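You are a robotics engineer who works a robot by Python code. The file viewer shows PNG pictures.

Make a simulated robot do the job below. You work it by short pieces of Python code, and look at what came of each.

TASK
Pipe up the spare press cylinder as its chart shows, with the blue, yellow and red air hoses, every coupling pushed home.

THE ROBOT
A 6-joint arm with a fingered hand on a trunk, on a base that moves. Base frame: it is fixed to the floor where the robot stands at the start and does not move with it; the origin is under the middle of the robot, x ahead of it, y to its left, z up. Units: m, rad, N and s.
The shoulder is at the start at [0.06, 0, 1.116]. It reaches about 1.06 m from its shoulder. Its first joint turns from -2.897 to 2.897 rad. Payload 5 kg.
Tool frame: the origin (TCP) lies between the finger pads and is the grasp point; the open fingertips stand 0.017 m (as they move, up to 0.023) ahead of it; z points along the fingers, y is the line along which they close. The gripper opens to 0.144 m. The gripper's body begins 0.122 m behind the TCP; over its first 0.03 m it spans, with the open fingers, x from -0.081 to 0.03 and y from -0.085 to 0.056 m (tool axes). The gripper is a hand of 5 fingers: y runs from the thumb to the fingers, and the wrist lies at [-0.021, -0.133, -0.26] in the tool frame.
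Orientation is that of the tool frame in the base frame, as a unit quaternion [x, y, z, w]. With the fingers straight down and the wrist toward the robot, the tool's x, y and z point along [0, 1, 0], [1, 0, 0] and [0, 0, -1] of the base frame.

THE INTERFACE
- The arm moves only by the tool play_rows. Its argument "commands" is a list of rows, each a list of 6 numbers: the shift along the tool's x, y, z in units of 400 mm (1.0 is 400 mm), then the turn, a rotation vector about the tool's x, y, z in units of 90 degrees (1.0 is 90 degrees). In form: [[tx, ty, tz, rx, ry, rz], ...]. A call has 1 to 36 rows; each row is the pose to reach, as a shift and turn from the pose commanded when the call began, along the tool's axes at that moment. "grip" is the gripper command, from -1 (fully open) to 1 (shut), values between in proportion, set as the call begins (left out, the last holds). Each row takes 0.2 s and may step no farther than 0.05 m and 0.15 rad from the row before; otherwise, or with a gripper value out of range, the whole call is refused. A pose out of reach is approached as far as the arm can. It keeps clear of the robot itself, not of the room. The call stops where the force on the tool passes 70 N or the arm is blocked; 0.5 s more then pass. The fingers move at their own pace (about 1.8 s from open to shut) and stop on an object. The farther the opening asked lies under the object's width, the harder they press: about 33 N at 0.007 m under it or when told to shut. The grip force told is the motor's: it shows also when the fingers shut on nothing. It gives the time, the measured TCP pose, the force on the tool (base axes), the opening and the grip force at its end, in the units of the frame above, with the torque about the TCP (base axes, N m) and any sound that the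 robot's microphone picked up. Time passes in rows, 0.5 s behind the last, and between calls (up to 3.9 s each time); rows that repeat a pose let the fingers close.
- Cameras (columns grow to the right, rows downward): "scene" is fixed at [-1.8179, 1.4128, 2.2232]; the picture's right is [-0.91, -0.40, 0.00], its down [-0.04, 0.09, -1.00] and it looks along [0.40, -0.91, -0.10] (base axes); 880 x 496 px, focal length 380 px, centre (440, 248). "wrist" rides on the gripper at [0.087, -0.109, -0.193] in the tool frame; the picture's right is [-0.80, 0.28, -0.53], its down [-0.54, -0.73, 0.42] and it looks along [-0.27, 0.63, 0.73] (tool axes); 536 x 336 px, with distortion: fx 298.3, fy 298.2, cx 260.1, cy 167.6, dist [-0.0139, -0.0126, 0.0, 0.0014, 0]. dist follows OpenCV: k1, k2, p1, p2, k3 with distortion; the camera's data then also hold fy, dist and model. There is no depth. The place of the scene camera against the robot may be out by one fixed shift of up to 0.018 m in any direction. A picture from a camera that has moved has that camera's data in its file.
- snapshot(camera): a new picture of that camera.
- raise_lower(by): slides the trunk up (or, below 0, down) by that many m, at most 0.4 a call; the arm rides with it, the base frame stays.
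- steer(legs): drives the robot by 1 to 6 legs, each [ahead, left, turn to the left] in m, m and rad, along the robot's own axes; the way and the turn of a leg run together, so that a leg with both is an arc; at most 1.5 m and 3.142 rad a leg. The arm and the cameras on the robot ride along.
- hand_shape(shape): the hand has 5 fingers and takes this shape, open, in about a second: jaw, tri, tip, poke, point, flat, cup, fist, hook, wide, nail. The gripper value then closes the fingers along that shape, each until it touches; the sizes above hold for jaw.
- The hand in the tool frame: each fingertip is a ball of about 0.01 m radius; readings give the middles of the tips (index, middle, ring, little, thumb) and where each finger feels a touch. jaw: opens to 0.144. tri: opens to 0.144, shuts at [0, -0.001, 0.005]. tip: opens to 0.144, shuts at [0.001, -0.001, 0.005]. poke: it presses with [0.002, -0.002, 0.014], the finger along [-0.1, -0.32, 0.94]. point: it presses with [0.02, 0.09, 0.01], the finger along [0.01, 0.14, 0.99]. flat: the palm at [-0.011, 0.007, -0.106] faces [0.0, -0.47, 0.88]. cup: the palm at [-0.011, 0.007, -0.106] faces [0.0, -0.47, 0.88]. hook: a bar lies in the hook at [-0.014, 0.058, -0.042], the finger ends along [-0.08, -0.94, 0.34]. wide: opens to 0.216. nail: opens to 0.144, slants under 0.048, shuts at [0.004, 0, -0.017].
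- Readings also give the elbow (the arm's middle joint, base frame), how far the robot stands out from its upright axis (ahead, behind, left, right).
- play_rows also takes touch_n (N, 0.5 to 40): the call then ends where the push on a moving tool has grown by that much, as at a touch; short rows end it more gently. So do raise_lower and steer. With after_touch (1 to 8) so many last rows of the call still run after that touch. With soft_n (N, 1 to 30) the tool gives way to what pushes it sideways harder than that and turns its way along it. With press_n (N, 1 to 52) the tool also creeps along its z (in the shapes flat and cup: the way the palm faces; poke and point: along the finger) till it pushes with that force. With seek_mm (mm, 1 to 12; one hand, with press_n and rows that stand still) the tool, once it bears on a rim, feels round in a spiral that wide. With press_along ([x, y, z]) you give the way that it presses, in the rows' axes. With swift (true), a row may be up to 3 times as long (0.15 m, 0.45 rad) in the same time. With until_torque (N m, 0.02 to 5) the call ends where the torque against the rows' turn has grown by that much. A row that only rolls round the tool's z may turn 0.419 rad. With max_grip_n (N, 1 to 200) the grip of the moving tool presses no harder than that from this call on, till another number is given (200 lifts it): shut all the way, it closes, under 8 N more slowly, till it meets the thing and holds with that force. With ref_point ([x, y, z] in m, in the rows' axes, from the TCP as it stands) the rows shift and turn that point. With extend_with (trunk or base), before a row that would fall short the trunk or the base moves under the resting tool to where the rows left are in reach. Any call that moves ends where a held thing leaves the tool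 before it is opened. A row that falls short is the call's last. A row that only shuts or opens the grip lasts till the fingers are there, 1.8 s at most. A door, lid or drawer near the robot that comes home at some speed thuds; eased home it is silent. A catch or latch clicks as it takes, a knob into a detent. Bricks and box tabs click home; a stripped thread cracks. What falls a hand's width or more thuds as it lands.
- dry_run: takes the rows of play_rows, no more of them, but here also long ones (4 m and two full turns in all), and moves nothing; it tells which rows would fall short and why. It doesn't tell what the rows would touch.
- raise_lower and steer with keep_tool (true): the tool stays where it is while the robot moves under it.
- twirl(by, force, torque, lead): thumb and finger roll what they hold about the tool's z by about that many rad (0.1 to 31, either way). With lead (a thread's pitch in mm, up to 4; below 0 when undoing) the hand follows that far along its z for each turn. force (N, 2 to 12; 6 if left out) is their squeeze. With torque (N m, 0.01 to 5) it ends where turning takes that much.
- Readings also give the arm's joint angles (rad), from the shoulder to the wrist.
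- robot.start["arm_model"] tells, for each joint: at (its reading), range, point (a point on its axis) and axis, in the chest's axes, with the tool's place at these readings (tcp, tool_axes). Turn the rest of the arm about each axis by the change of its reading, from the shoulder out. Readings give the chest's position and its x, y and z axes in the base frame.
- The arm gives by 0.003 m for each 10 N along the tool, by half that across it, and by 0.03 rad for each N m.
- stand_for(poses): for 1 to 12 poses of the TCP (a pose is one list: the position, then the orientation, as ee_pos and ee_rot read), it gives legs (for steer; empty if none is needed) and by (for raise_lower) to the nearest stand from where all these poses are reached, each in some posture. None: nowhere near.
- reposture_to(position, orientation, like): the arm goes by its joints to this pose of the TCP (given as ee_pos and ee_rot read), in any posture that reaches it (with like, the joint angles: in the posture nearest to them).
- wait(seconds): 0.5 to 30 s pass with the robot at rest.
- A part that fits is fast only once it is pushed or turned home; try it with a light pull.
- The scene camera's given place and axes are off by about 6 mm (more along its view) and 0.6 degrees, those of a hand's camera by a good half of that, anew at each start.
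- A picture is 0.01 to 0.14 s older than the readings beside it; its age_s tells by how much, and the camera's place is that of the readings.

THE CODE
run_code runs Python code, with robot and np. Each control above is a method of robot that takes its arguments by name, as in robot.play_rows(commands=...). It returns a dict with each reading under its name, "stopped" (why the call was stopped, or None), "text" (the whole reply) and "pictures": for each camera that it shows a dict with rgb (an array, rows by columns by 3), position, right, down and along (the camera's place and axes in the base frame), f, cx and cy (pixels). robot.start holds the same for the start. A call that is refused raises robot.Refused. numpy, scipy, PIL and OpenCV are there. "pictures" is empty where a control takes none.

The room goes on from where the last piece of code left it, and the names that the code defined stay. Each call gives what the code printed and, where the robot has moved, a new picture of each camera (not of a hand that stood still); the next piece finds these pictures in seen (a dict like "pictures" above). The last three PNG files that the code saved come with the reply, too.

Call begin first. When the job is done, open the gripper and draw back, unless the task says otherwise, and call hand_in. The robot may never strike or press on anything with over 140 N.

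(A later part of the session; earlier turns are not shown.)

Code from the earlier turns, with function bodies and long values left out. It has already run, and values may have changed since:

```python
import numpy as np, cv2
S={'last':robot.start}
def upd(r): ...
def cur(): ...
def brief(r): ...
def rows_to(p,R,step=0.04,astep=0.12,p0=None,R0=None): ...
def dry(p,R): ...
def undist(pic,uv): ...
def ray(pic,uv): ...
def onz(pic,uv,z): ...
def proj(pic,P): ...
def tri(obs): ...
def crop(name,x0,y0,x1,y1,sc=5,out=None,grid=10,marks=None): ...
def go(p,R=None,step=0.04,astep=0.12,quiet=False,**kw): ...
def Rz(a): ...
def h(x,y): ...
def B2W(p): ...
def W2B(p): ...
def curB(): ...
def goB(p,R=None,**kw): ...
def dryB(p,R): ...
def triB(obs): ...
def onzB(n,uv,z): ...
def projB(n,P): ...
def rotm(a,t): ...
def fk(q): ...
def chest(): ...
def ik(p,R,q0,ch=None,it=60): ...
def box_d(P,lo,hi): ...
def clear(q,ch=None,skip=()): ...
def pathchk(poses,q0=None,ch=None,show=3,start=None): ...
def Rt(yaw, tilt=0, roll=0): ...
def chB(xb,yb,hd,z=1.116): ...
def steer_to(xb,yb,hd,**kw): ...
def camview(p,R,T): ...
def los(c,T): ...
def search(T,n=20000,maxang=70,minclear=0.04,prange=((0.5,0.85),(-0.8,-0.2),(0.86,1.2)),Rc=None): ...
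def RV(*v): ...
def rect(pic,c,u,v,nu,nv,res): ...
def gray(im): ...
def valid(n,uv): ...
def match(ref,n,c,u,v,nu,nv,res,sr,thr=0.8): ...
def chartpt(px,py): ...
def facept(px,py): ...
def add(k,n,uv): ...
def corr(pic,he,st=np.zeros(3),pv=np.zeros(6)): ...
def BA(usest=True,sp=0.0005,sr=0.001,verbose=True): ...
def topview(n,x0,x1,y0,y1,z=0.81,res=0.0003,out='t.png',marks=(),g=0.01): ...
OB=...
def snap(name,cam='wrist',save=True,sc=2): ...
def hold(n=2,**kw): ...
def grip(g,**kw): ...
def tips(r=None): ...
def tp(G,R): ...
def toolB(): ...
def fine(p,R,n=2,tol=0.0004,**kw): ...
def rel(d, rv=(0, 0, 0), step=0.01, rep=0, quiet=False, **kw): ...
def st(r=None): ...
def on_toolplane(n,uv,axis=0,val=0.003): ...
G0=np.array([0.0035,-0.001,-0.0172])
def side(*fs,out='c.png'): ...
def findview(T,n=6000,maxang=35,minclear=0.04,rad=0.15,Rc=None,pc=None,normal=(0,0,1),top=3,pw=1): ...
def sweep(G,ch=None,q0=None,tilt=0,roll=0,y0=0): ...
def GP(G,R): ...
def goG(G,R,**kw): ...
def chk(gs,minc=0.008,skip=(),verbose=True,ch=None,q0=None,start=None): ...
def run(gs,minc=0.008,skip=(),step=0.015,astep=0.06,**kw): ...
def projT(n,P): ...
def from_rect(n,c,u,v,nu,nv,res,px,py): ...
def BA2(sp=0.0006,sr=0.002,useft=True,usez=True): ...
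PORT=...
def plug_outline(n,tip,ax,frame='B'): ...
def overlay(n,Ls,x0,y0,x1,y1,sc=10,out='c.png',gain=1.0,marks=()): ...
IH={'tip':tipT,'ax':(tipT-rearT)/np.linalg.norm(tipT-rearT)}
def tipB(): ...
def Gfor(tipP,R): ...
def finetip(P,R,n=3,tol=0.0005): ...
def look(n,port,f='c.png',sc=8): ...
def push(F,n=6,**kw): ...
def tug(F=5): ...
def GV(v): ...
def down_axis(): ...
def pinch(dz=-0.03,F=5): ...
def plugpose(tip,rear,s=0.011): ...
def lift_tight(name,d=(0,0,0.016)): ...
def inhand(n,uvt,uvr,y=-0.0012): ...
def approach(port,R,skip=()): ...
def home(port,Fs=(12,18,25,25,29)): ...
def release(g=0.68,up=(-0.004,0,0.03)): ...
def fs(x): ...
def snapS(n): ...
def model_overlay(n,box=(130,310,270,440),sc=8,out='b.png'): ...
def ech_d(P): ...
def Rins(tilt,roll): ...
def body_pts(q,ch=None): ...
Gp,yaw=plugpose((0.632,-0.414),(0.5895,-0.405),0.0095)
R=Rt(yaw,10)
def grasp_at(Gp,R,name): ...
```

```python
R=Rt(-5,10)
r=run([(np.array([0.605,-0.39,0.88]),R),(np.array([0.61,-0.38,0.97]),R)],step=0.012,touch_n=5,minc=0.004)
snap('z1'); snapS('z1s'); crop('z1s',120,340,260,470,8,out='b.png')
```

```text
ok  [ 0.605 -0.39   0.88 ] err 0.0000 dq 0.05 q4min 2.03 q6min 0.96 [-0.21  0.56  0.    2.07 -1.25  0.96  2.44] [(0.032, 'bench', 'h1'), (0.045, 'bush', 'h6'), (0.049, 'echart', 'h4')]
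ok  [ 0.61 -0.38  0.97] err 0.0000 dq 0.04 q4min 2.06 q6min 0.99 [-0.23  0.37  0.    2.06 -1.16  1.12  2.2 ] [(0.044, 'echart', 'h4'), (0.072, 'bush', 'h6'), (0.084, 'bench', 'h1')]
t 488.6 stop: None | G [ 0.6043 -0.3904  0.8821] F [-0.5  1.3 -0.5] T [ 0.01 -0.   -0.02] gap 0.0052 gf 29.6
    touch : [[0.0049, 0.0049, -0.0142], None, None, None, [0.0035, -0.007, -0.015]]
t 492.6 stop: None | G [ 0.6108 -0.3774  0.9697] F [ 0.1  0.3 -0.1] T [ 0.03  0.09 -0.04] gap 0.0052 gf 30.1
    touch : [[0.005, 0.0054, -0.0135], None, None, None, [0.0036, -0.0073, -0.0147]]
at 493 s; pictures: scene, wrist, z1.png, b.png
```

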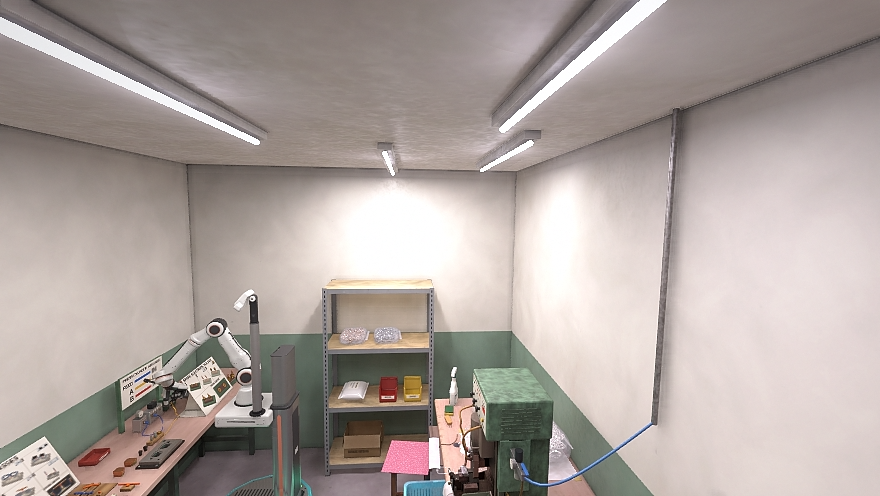

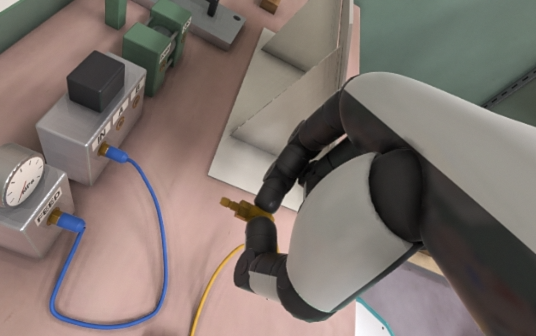

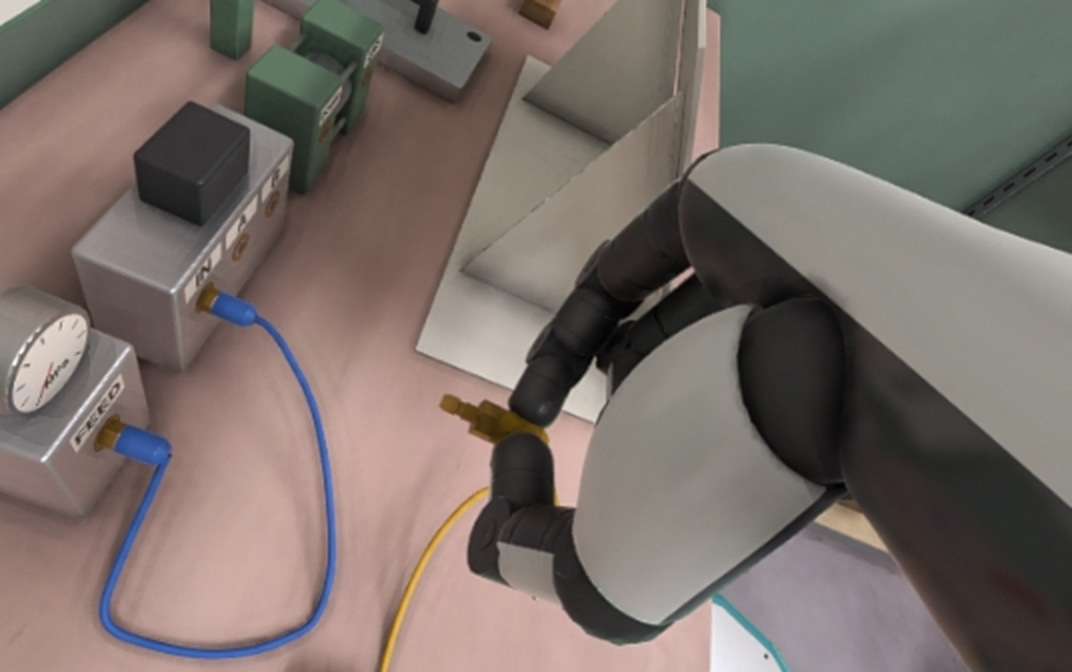

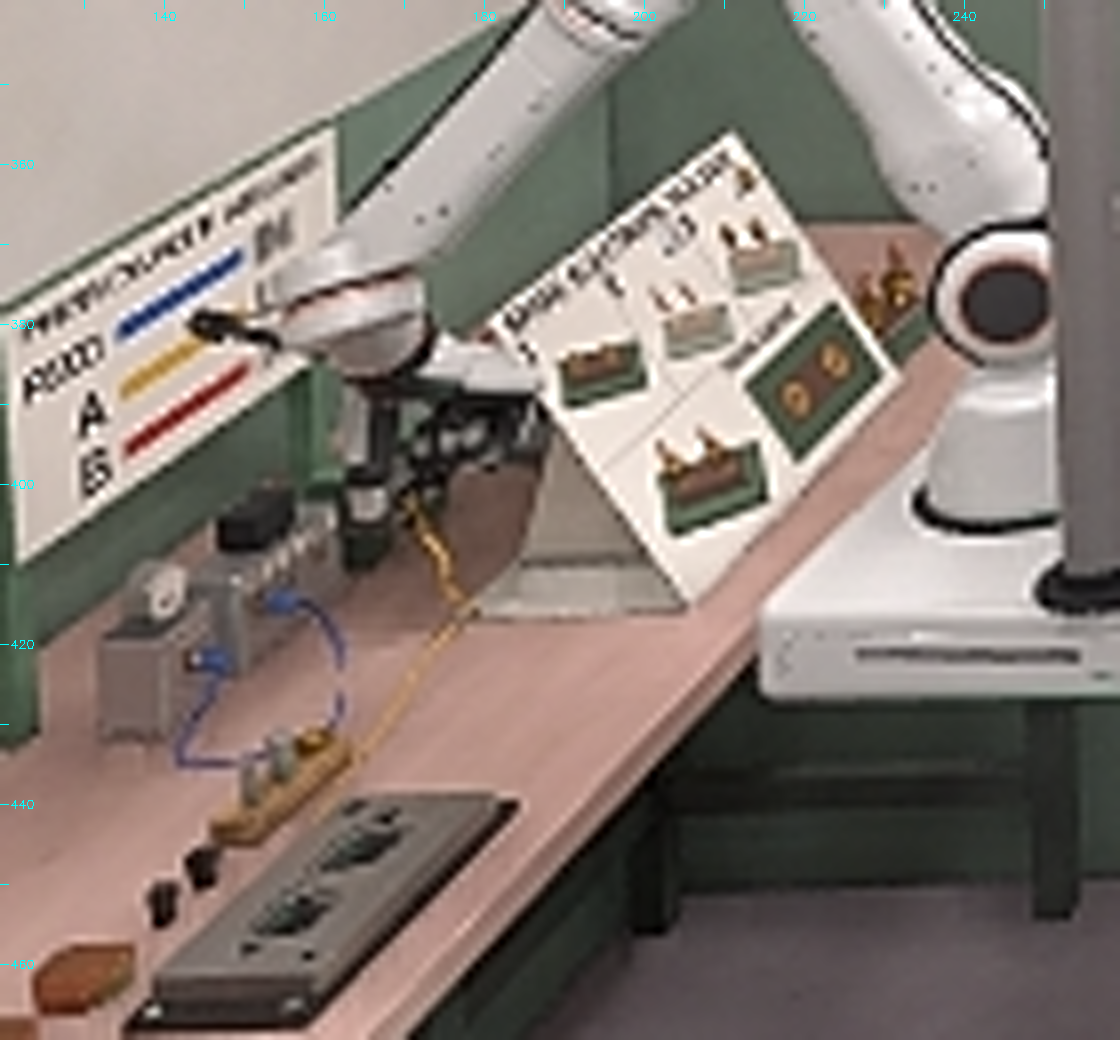

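```python
R=Rt(15,10)
chk([(np.array([0.58,-0.33,1.1]),R),(np.array([0.58,-0.30,1.2]),R),(np.array([0.58,-0.30,1.3]),R),(np.array([0.58,-0.36,1.33]),R),(np.array([0.6,-0.38,1.3]),R),(np.array([0.5,-0.38,1.22]),R),(np.array([0.43,-0.40,1.12]),R),(np.array([0.45,-0.46,1.05]),R)])
print(robot.start['arm_model'])
print(S['last']['stands out'],S['last']['chest position'])
```

```text
ok  [ 0.58 -0.33  1.1 ] err 0.0000 dq 0.05 q4min 2.07 q6min 1.13 [-0.32 -0.02  0.    2.18 -1.12  1.17  1.78] [(0.053, 'echart', 'h3'), (0.146, 'bush', 'h1'), (0.148, 'studs', 'h6')]
ok  [ 0.58 -0.3   1.2 ] err 0.0000 dq 0.05 q4min 2.00 q6min 1.22 [-0.39 -0.1   0.    2.   -1.13  1.46  1.54] [(0.126, 'echart', 'h3'), (0.246, 'gauge', 'h2'), (0.253, 'pchart', 'h3')]
ok  [ 0.58 -0.3   1.3 ] err 0.0000 dq 0.04 q4min 1.78 q6min 1.50 [-0.39 -0.13  0.    1.78 -1.19  1.71  1.28] [(0.212, 'echart', 'h2'), (0.264, 'pchart', 'h3'), (0.271, 'postL', 'h3')]
ok  [ 0.58 -0.36  1.33] err 0.0000 dq 0.04 q4min 1.75 q6min 1.67 [-0.24 -0.17  0.    1.75 -1.15  1.67  1.13] [(0.274, 'echart', 'h2'), (0.297, 'pchart', 'h2'), (0.303, 'postL', 'h2')]
ok  [ 0.6  -0.38  1.3 ] err 0.0000 dq 0.06 q4min 1.77 q6min 1.54 [-0.18 -0.13  0.    1.79 -1.1   1.54  1.18] [(0.24, 'echart', 'h2'), (0.276, 'pchart', 'h2'), (0.29, 'postL', 'h2')]
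ok  [ 0.5  -0.38  1.22] err 0.0000 dq 0.06 q4min 1.84 q6min 1.42 [-0.23 -0.4   0.    2.21 -1.09  1.42  1.37] [(0.194, 'echart', 'h2'), (0.283, 'pchart', 'h2'), (0.296, 'postL', 'h2')]
BAD [ 0.43 -0.4   1.12] err 0.0039 dq 0.05 q4min 2.26 q6min 1.21 [-0.21 -0.56  0.    2.57 -1.08  1.21  1.57] [(0.175, 'echart', 'h3'), (0.312, 'bench', 'h1'), (0.317, 'jig', 'h1')]
BAD [ 0.45 -0.46  1.05] err 0.0487 dq 0.07 q4min 2.57 q6min 0.82 [ 0.05 -0.37  0.    2.57 -1.14  0.82  1.75] [(0.107, 'echart', 'h2'), (0.271, 'bench', 'h1'), (0.306, 'bush', 'h1')]
{'at': [1.16099, -0.00628, 0.0, 1.75755, 0.2412, 1.39783, -1.74515], 'range': [[-2.86234, 2.86234], [-1.46608, 2.05949], [0.0, 0.0], [0.03491, 2.56563], [-2.86234, 2.86234], [-2.86234, 2.86234], [-3.00197, 3.00197]], 'point': [[0.0598, 0.0005, -0.1714], [0.0598, 0.0006, 0.0003], [0.0595, 0.0013, 0.1064], [0.0744, -0.033, 0.3542], [0.1287, -0.1579, 0.3693], [0.2381, -0.4097, 0.3194], [0.2802, -0.4097, 0.2635]], 'axis': [[0.0002, -0.0006, -1.0], [0.9172, 0.3984, -0.0001], [0.0, 0.0, 0.0], [0.9172, 0.3984, -0.0001], [0.392, -0.9024, -0.1789], [0.9821, -0.1503, 0.114], [0.6019, -0.0005, -0.7986]], 'slides': [False, False, False, False, False, False, False], 'tcp': [0.3714, -0.3886, 0.0592], 'tool_axes': [[0.0001, 1.0, -0.0006], [1.0, -0.0001, 0.0001], [0.0001, -0.0006, -1.0]]}
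[0.647, 0.319, 0.319, 0.319] [0.192, -0.2685, 1.1742]
at 493 s; pictures: none, as the robot has not moved
```

```python
R=Rt(20,10)
r=run([(np.array([0.58,-0.32,1.1]),R),(np.array([0.575,-0.25,1.2]),R)],step=0.015,touch_n=5)
snap('z2',save=False); snapS('z2s'); crop('z2s',100,300,260,470,6,out='b.png')
```

```text
ok  [ 0.58 -0.32  1.1 ] err 0.0000 dq 0.06 q4min 2.08 q6min 1.11 [-0.33 -0.05  0.    2.2  -1.12  1.11  1.75] [(0.054, 'echart', 'h3'), (0.146, 'bush', 'h1'), (0.148, 'studs', 'h6')]
ok  [ 0.575 -0.25   1.2  ] err 0.0000 dq 0.05 q4min 1.99 q6min 1.16 [-0.5  -0.09  0.    1.99 -1.13  1.47  1.55] [(0.137, 'echart', 'h3'), (0.241, 'gauge', 'h2'), (0.248, 'pchart', 'h3')]
t 499.1 stop: None | G [ 0.5799 -0.3201  1.0995] F [ 0.7 -0.2 -0.7] T [-0.03 -0.02  0.  ] gap 0.0053 gf 29.4
    touch : [[0.0043, 0.0055, -0.0141], None, None, None, [0.0053, -0.0069, -0.0148]]
t 504.6 stop: None | G [ 0.5735 -0.2509  1.1992] F [ 1.  -0.4 -0.8] T [0.02 0.01 0.01] gap 0.0046 gf 30.2
    touch : [[0.0053, 0.0048, -0.0134], None, None, None, [0.004, -0.0067, -0.0138]]
at 505 s; pictures: scene, wrist, b.png
```

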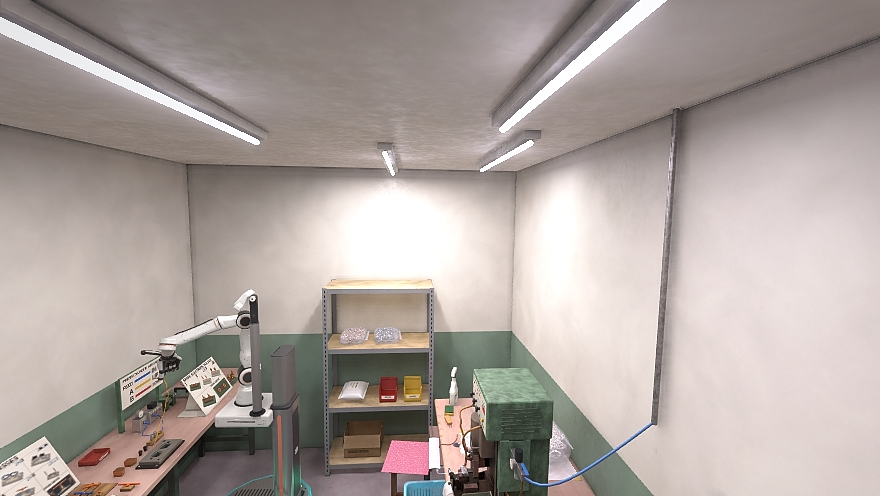

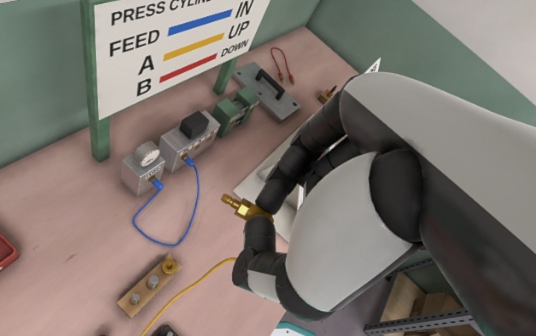

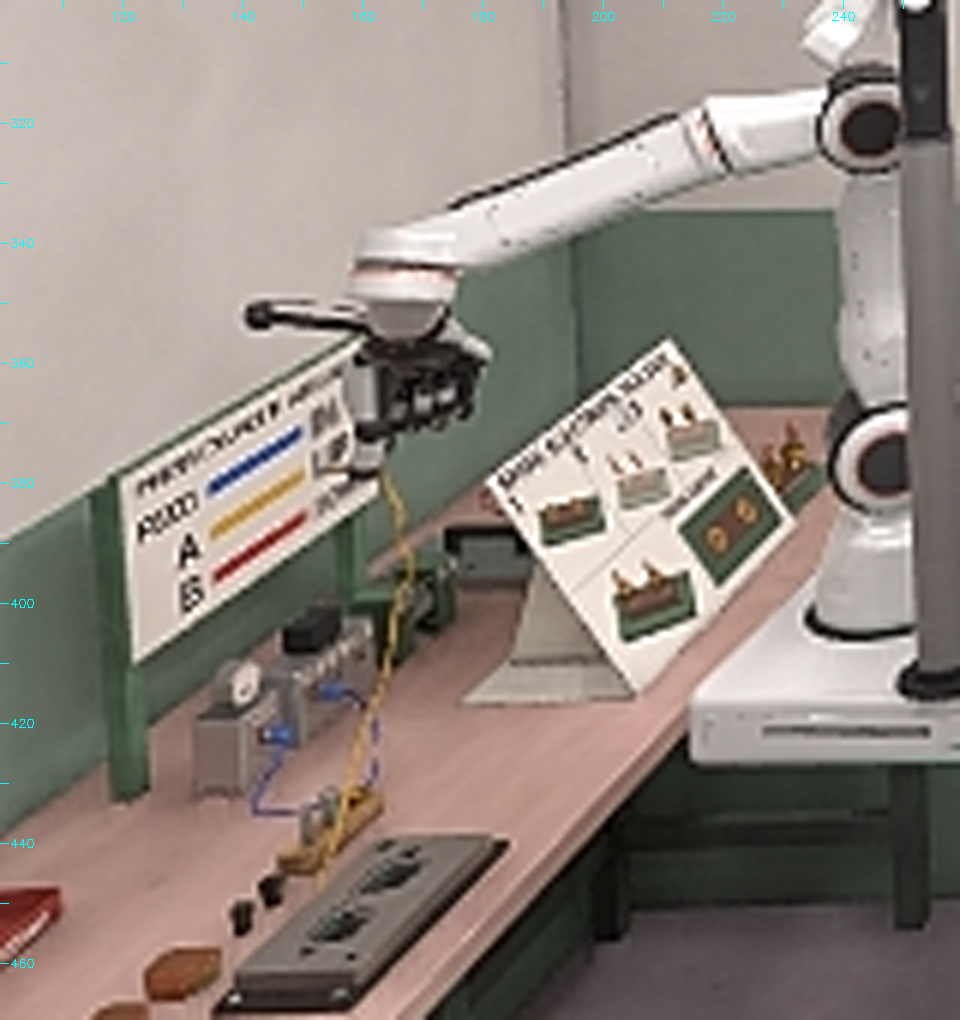

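```python
R=Rt(20,10)
r=run([(np.array([0.57,-0.22,1.28]),R),(np.array([0.565,-0.22,1.36]),R)],step=0.008,touch_n=5)
r=hold(4)
snap('z3'); snapS('z3s'); crop('z3s',100,300,260,470,6,out='b.png')
```

```text
ok  [ 0.57 -0.22  1.28] err 0.0000 dq 0.05 q4min 1.79 q6min 1.53 [-0.56 -0.09  0.    1.79 -1.2   1.73  1.37] [(0.251, 'echart', 'h3'), (0.266, 'pchart', 'h3'), (0.273, 'postL', 'h3')]
ok  [ 0.565 -0.22   1.36 ] err 0.0000 dq 0.05 q4min 1.59 q6min 1.77 [-0.57 -0.09  0.    1.59 -1.3   1.95  1.15] [(0.303, 'pchart', 'h3'), (0.31, 'postL', 'h3'), (0.326, 'echart', 'h3')]
t 508.6 stop: None | G [ 0.571  -0.221   1.2803] F [-0.1 -0.8 -0.4] T [ 0.03 -0.04  0.02] gap 0.0046 gf 29.7
    touch : [[0.0051, 0.0045, -0.0144], None, None, None, [0.0037, -0.0068, -0.0156]]
t 512.4 stop: None | G [ 0.5626 -0.2198  1.3604] F [-0.5 -0.5 -0.5] T [ 0.02 -0.    0.02] gap 0.0045 gf 30.8
    touch : [[0.0042, 0.0047, -0.0138], None, None, None, [0.0033, -0.0073, -0.0153]]
at 514 s; pictures: scene, wrist, z3.png, b.png
```

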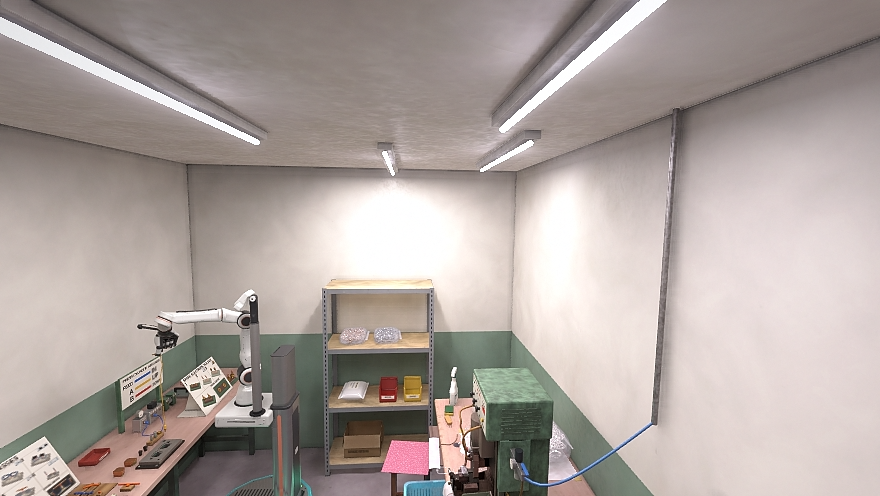

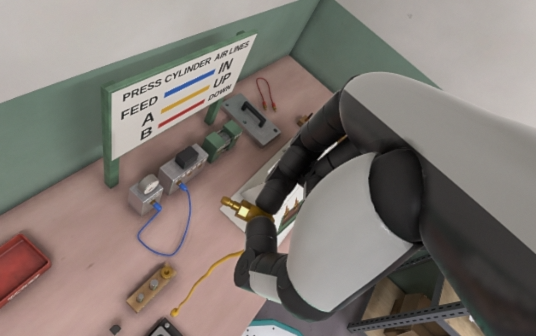

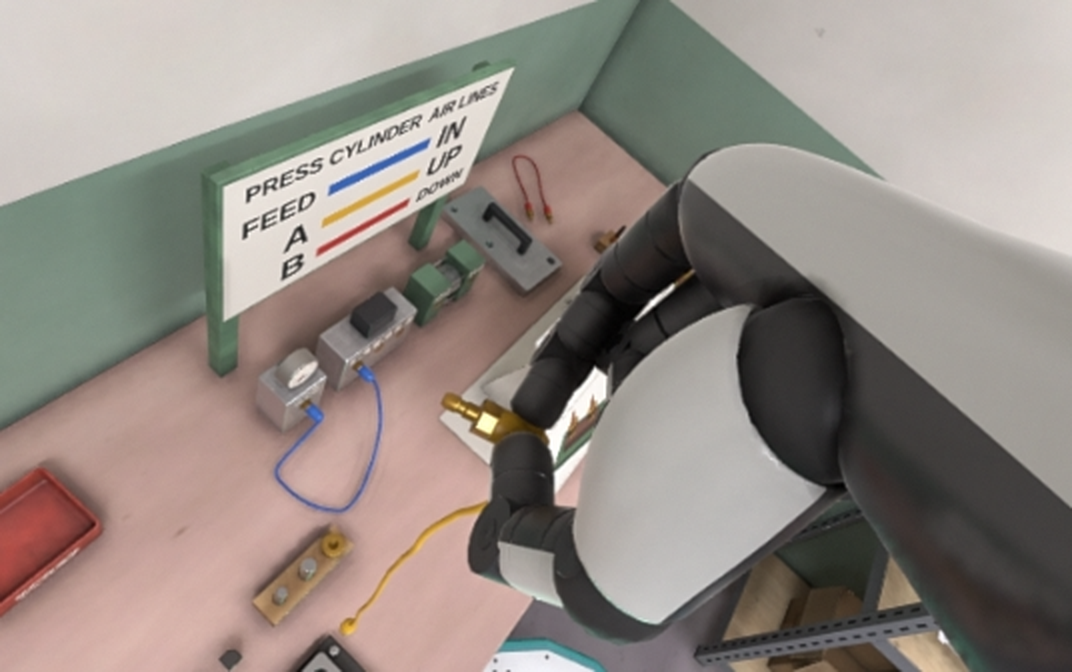

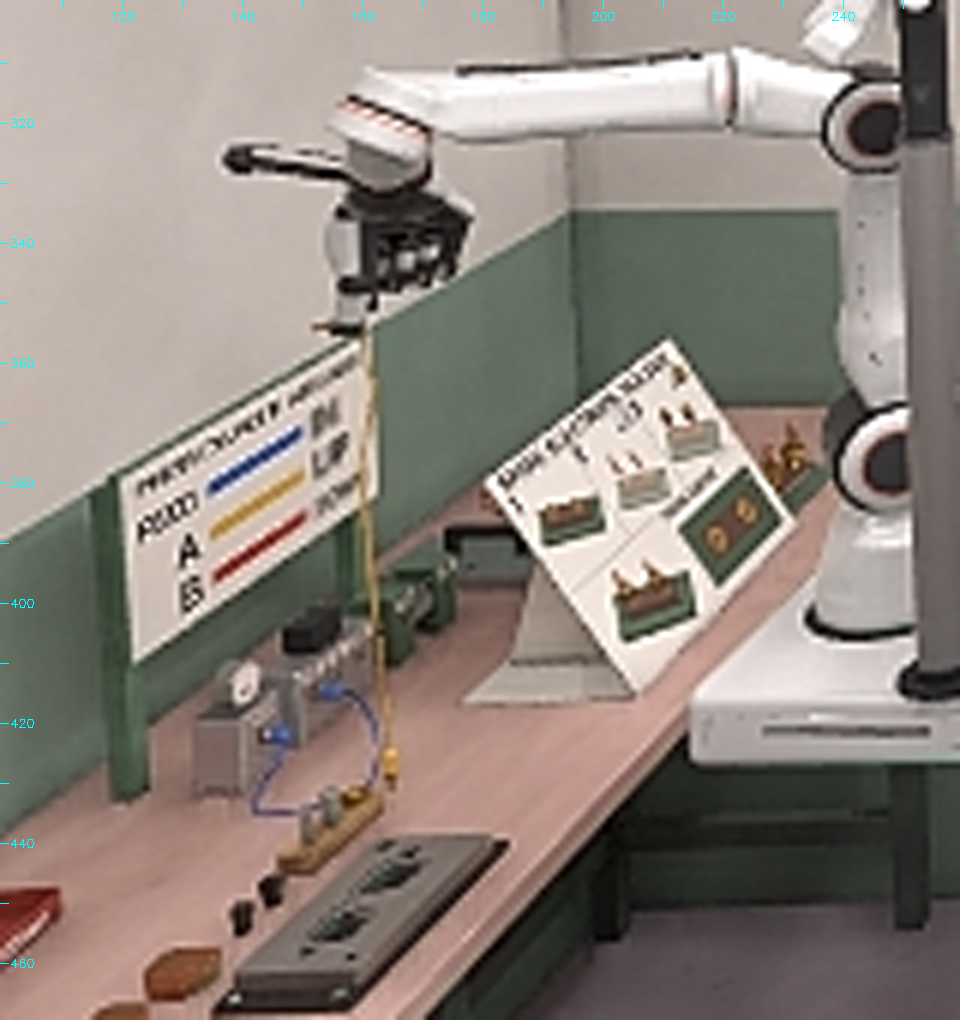

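```python
R=Rt(20,10)
r=run([(np.array([0.585,-0.30,1.36]),R),(np.array([0.615,-0.375,1.33]),R)],step=0.008,touch_n=5)
r=hold(10)
snap('z4',save=False); snapS('z4s'); crop('z4s',140,390,200,450,12,out='b.png'); crop('z4',100,200,260,336,5,out='a.png')
```

```text
ok  [ 0.585 -0.3    1.36 ] err 0.0000 dq 0.04 q4min 1.61 q6min 1.78 [-0.37 -0.13  0.    1.64 -1.2   1.78  1.07] [(0.319, 'pchart', 'h2'), (0.324, 'postL', 'h2'), (0.328, 'echart', 'h2')]
ok  [ 0.615 -0.375  1.33 ] err 0.0000 dq 0.05 q4min 1.65 q6min 1.54 [-0.17 -0.11  0.    1.69 -1.07  1.54  1.05] [(0.271, 'echart', 'h2'), (0.277, 'pchart', 'h2'), (0.289, 'postL', 'h2')]
t 517.4 stop: None | G [ 0.5867 -0.3006  1.3603] F [-0.1 -1.   0. ] T [-0.   -0.01 -0.01] gap 0.0044 gf 30.1
    touch : [[0.0043, 0.0044, -0.0134], None, None, None, [0.0033, -0.0072, -0.0146]]
t 521.3 stop: None | G [ 0.6153 -0.3743  1.3285] F [-0.1 -0.4 -1. ] T [ 0.01 -0.02  0.01] gap 0.0044 gf 30.1
    touch : [[0.0043, 0.0053, -0.0136], None, None, None, [0.0027, -0.0075, -0.0148]]
at 523 s; pictures: scene, wrist, b.png, a.png
```

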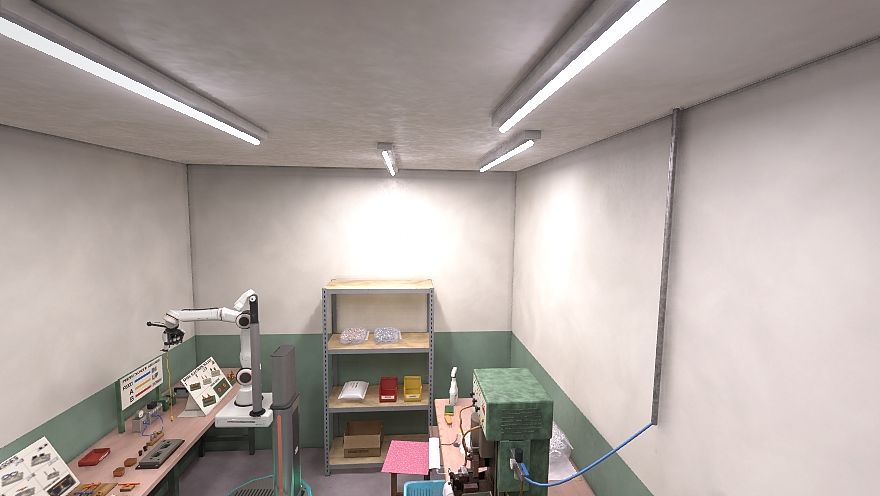

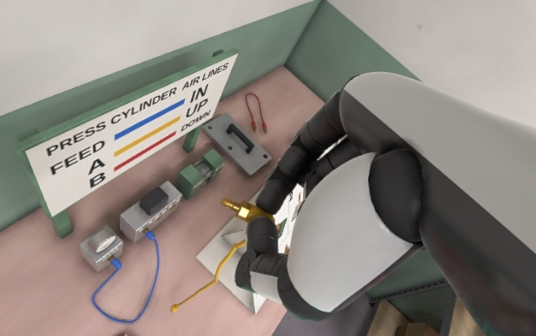

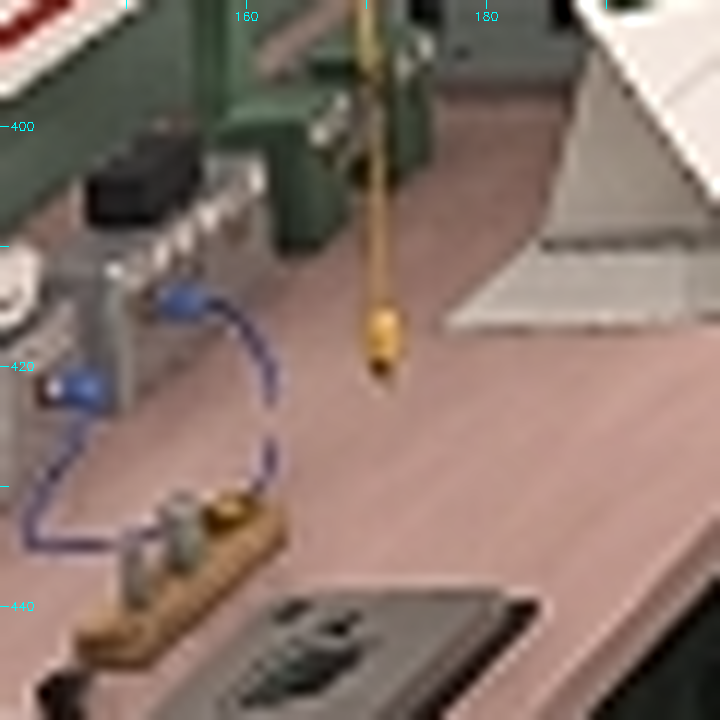

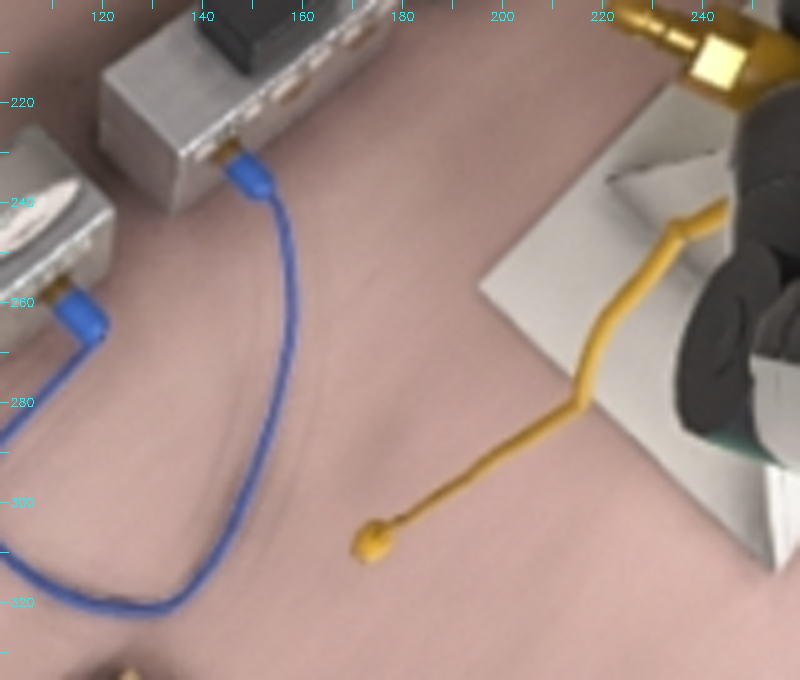

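```python
P,e=triB([('z4',(172.5,309.5)),('z4s',(171.5,422))]);print(P,e)
R=Rt(20,10)
z0=1.3285-(P[2]-0.80)
r=run([(np.array([0.625,-0.37,z0+0.004]),R),(np.array([0.605,-0.375,z0-0.006]),R),(np.array([0.555,-0.39,z0-0.035]),R),(np.array([0.50,-0.41,z0-0.075]),R)],step=0.006,touch_n=5)
snap('z5'); snapS('z5s'); crop('z5s',120,340,240,460,8,out='b.png')
```

```text
[ 0.6093 -0.38    0.8317] [array([-0.6, -0.1]), array([ 0.2, -0.1])]
ok  [ 0.625 -0.37   1.301] err 0.0000 dq 0.04 q4min 1.71 q6min 1.48 [-0.18 -0.09  0.    1.73 -1.06  1.48  1.13] [(0.246, 'echart', 'h2'), (0.252, 'pchart', 'h2'), (0.264, 'postL', 'h2')]
ok  [ 0.605 -0.375  1.291] err 0.0000 dq 0.04 q4min 1.78 q6min 1.45 [-0.18 -0.14  0.    1.82 -1.05  1.45  1.15] [(0.233, 'echart', 'h2'), (0.258, 'pchart', 'h2'), (0.27, 'postL', 'h2')]
ok  [ 0.555 -0.39   1.262] err 0.0000 dq 0.07 q4min 1.88 q6min 1.38 [-0.15 -0.29  0.    2.02 -1.04  1.38  1.19] [(0.206, 'echart', 'h2'), (0.275, 'pchart', 'h2'), (0.289, 'postL', 'h2')]
ok  [ 0.5   -0.41   1.222] err 0.0000 dq 0.06 q4min 2.07 q6min 1.28 [-0.11 -0.44  0.    2.24 -1.01  1.28  1.23] [(0.184, 'echart', 'h2'), (0.307, 'pchart', 'h3'), (0.325, 'postL', 'h2')]
t 525.0 stop: None | G [ 0.6247 -0.3692  1.3021] F [ 0.6  0.3 -0.6] T [-0.01 -0.02  0.01] gap 0.0044 gf 29.6
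    touch : [[0.0041, 0.005, -0.0136], None, None, None, [0.0029, -0.0071, -0.0152]]
t 526.3 stop: None | G [ 0.6044 -0.3765  1.2912] F [-0.9  0.  -0.3] T [-0.02 -0.01  0.03] gap 0.0044 gf 30.2
    touch : [[0.004, 0.005, -0.0138], None, None, None, [0.0028, -0.0076, -0.0152]]
t 529.2 stop: None | G [ 0.555  -0.3907  1.2606] F [ 1.5  0.1 -0.3] T [0.01 0.04 0.01] gap 0.0044 gf 30.0
    touch : [[0.0038, 0.0049, -0.0138], None, None, None, [0.0048, -0.0064, -0.0149]]
t 532.6 stop: None | G [ 0.4995 -0.4101  1.2217] F [ 0.7 -0.2 -0.4] T [-0.04 -0.01  0.  ] gap 0.0044 gf 29.8
    touch : [[0.0038, 0.0054, -0.0139], None, None, None, [0.0036, -0.0073, -0.015]]
at 533 s; pictures: scene, wrist, z5.png, b.png
```

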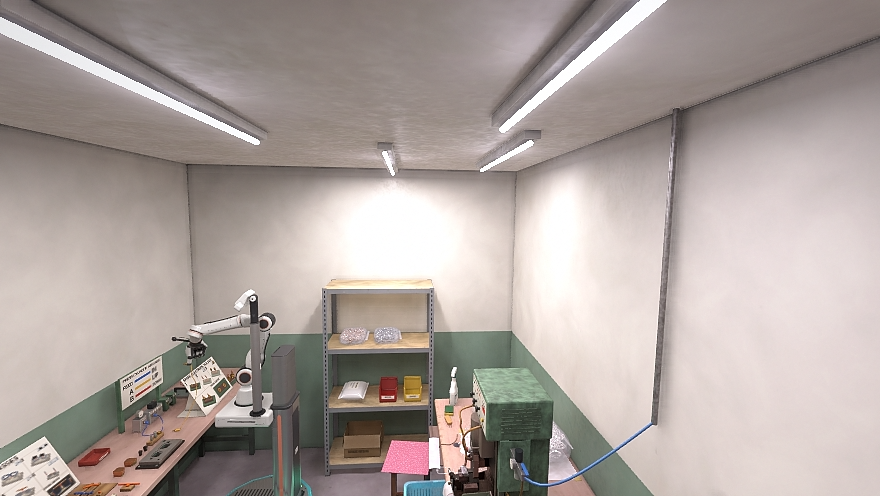

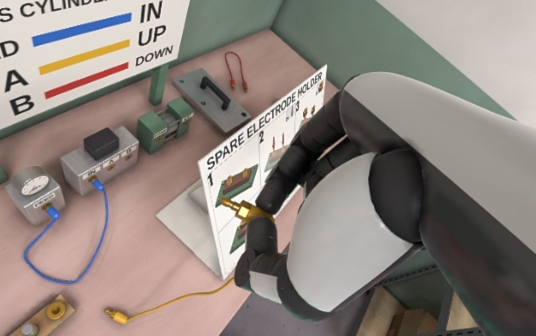

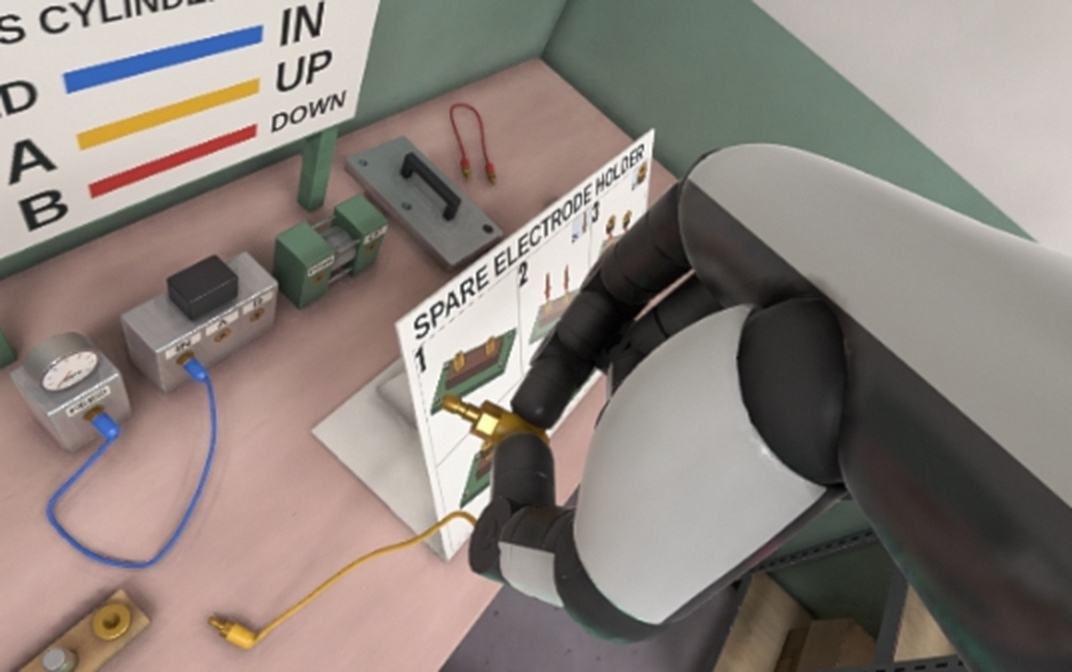

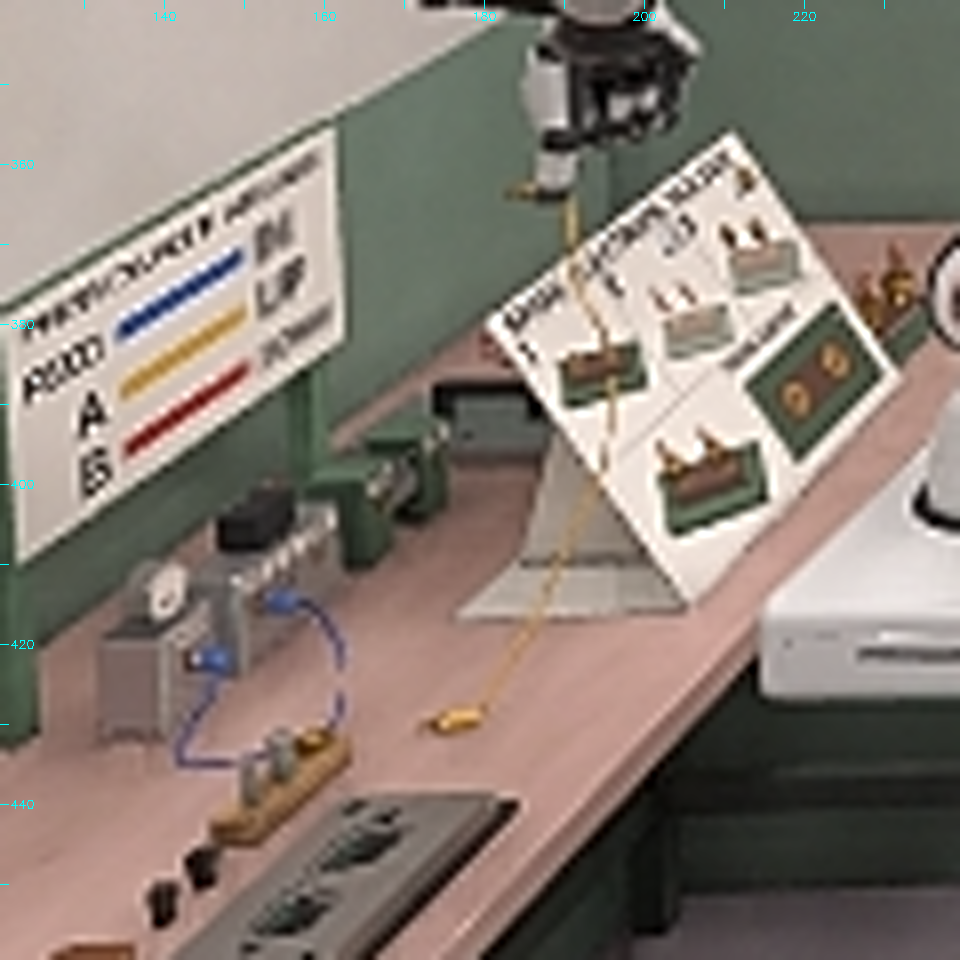

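```python
print(onzB('z5',(105,310),0.807),onzB('z5',(128,321),0.807))
R=Rt(10,10)
r=run([(np.array([0.50,-0.42,1.15]),R),(np.array([0.55,-0.41,1.07]),R)],step=0.008,touch_n=5)
snap('z6'); snapS('z6s'); crop('z6s',120,340,240,460,8,out='b.png')
```

```text
[ 0.575  -0.3274  0.807 ] [ 0.535  -0.3407  0.807 ]
ok  [ 0.5  -0.42  1.15] err 0.0000 dq 0.08 q4min 2.26 q6min 1.23 [-0.13 -0.33  0.    2.33 -1.09  1.23  1.56] [(0.132, 'echart', 'h2'), (0.336, 'gauge', 'h0'), (0.336, 'pchart', 'h3')]
ok  [ 0.55 -0.41  1.07] err 0.0000 dq 0.05 q4min 2.30 q6min 1.04 [-0.14 -0.06  0.    2.3  -1.14  1.04  1.84] [(0.054, 'echart', 'h3'), (0.249, 'bush', 'h1'), (0.25, 'gauge', 'h0')]
t 537.2 stop: None | G [ 0.5015 -0.4192  1.151 ] F [ 0.8  1.3 -0.8] T [-0.03 -0.03 -0.01] gap 0.0044 gf 29.9
    touch : [[0.004, 0.0054, -0.0145], None, None, None, [0.004, -0.0064, -0.0154]]
t 541.6 stop: None | G [ 0.5507 -0.4093  1.0684] F [-0.5 -0.4  0.2] T [ 0.    0.   -0.01] gap 0.0044 gf 30.3
    touch : [[0.0037, 0.0041, -0.0143], None, None, None, [0.004, -0.0072, -0.0153]]
at 542 s; pictures: scene, wrist, z6.png, b.png
```

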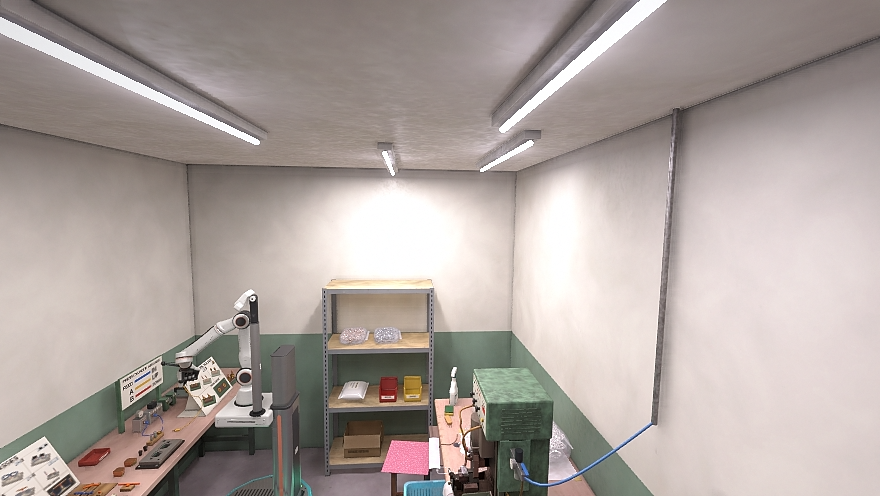

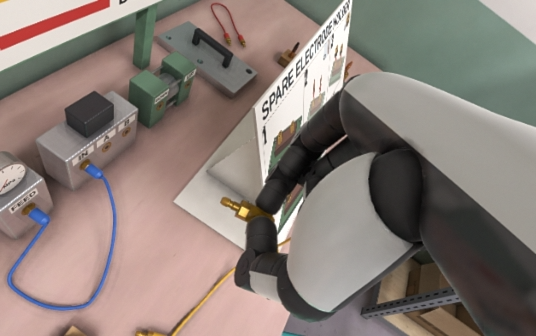

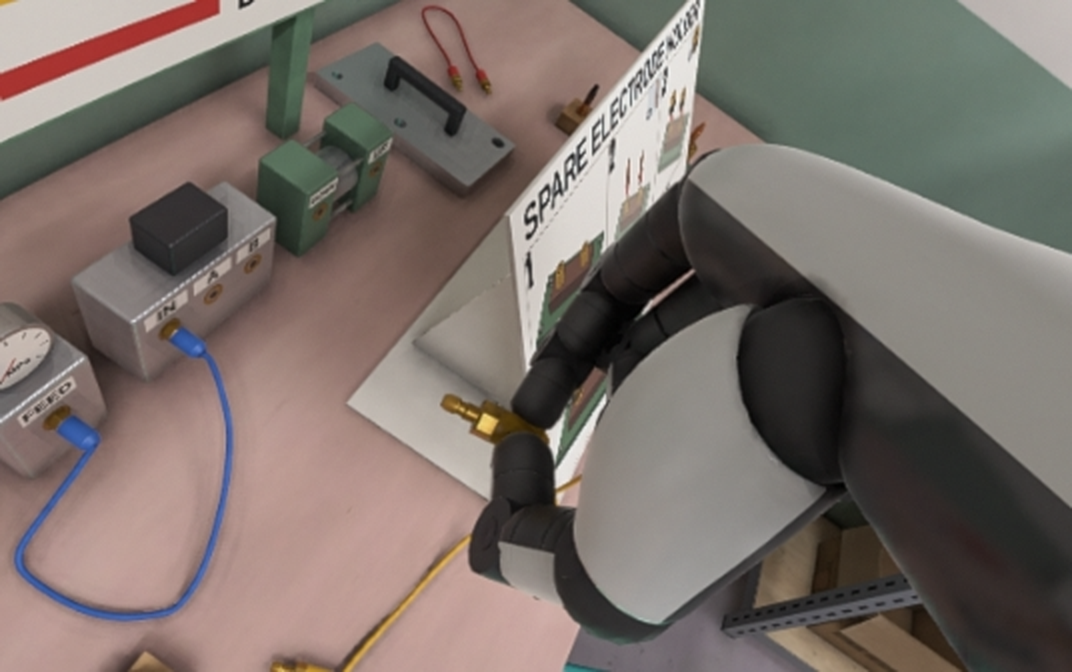

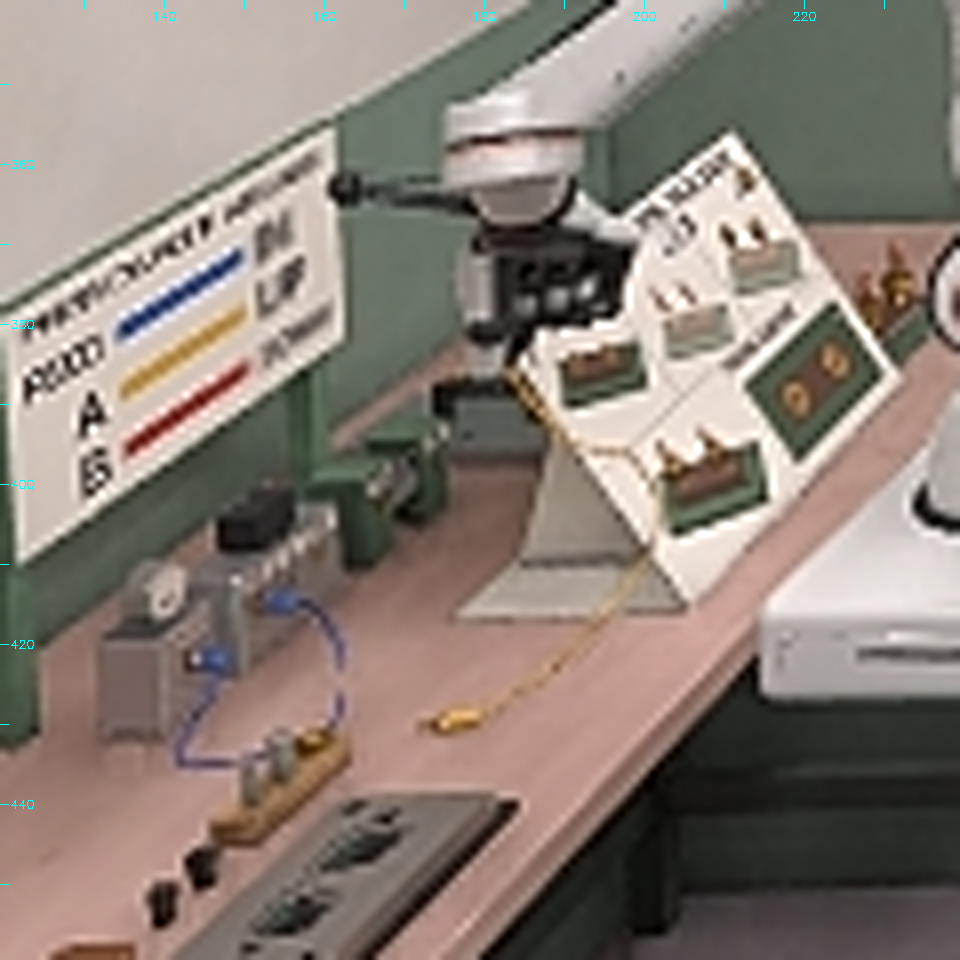

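```python
pitch=inhand('z6',(220.5,201),(273.5,225))
RA=Rt(0,14.8,20)
chk([(np.array([0.63,-0.40,1.0]),Rt(0,10)),(np.array([0.70,-0.42,0.94]),Rt(0,10,5)),(np.array([0.725,-0.46,0.90]),Rt(0,10,15)),(np.array([0.727,-0.4877,0.875]),RA),(Gfor(PORT['A']+[-0.016,0,0.002],RA),RA),(Gfor(PORT['A']+[-0.007,0,0],RA),RA),(Gfor(PORT['A']+[0.016,0,0],RA),RA)],minc=0.004)
```

```text
tip [ 0.0352 -0.0012 -0.0024] len 0.0434 pitch 14.8 z at pinch -0.0108
ok  [ 0.63 -0.4   1.  ] err 0.0000 dq 0.07 q4min 2.03 q6min 1.04 [-0.17  0.32  0.    2.03 -1.17  1.09  2.06] [(0.021, 'echart', 'h3'), (0.147, 'gauge', 'h1'), (0.161, 'sol', 'h2')]
ok  [ 0.7  -0.42  0.94] err 0.0000 dq 0.04 q4min 1.82 q6min 0.96 [-0.08  0.56  0.    1.82 -1.08  0.96  2.02] [(0.027, 'echart', 'h4'), (0.068, 'sol', 'h2'), (0.069, 'gauge', 'h5')]
ok  [ 0.725 -0.46   0.9  ] err 0.0000 dq 0.10 q4min 1.71 q6min 0.78 [ 0.07  0.66  0.    1.71 -0.82  0.78  1.8 ] [(0.032, 'valve', 'h2'), (0.034, 'echart', 'h13'), (0.034, 'pIN', 'h0')]
ok  [ 0.727 -0.488  0.875] err 0.0000 dq 0.10 q4min 1.73 q6min 0.58 [ 0.17  0.69  0.    1.74 -0.7   0.58  1.81] [(0.01, 'echart', 'wrist2'), (0.019, 'pIN', 'h1'), (0.031, 'valve', 'h3')]
ok  [ 0.72  -0.49   0.858] err 0.0000 dq 0.03 q4min 1.75 q6min 0.54 [ 0.17  0.71  0.    1.76 -0.73  0.54  1.86] [(0.006, 'echart', 'wrist2'), (0.014, 'pIN', 'h1'), (0.034, 'valve', 'h2')]
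ok  [ 0.729 -0.49   0.856] err 0.0000 dq 0.02 q4min 1.73 q6min 0.55 [ 0.17  0.73  0.    1.73 -0.72  0.55  1.84] [(0.008, 'echart', 'wrist2'), (0.009, 'pIN', 'h5'), (0.029, 'valve', 'h2')]
ok  [ 0.752 -0.49   0.856] err 0.0000 dq 0.04 q4min 1.64 q6min 0.57 [ 0.16  0.78  0.    1.64 -0.7   0.6   1.79] [(0.006, 'valve', 'h2'), (0.007, 'pIN', 'h5'), (0.015, 'cyl', 'h4')]
at 542 s; pictures: none, as the robot has not moved
```

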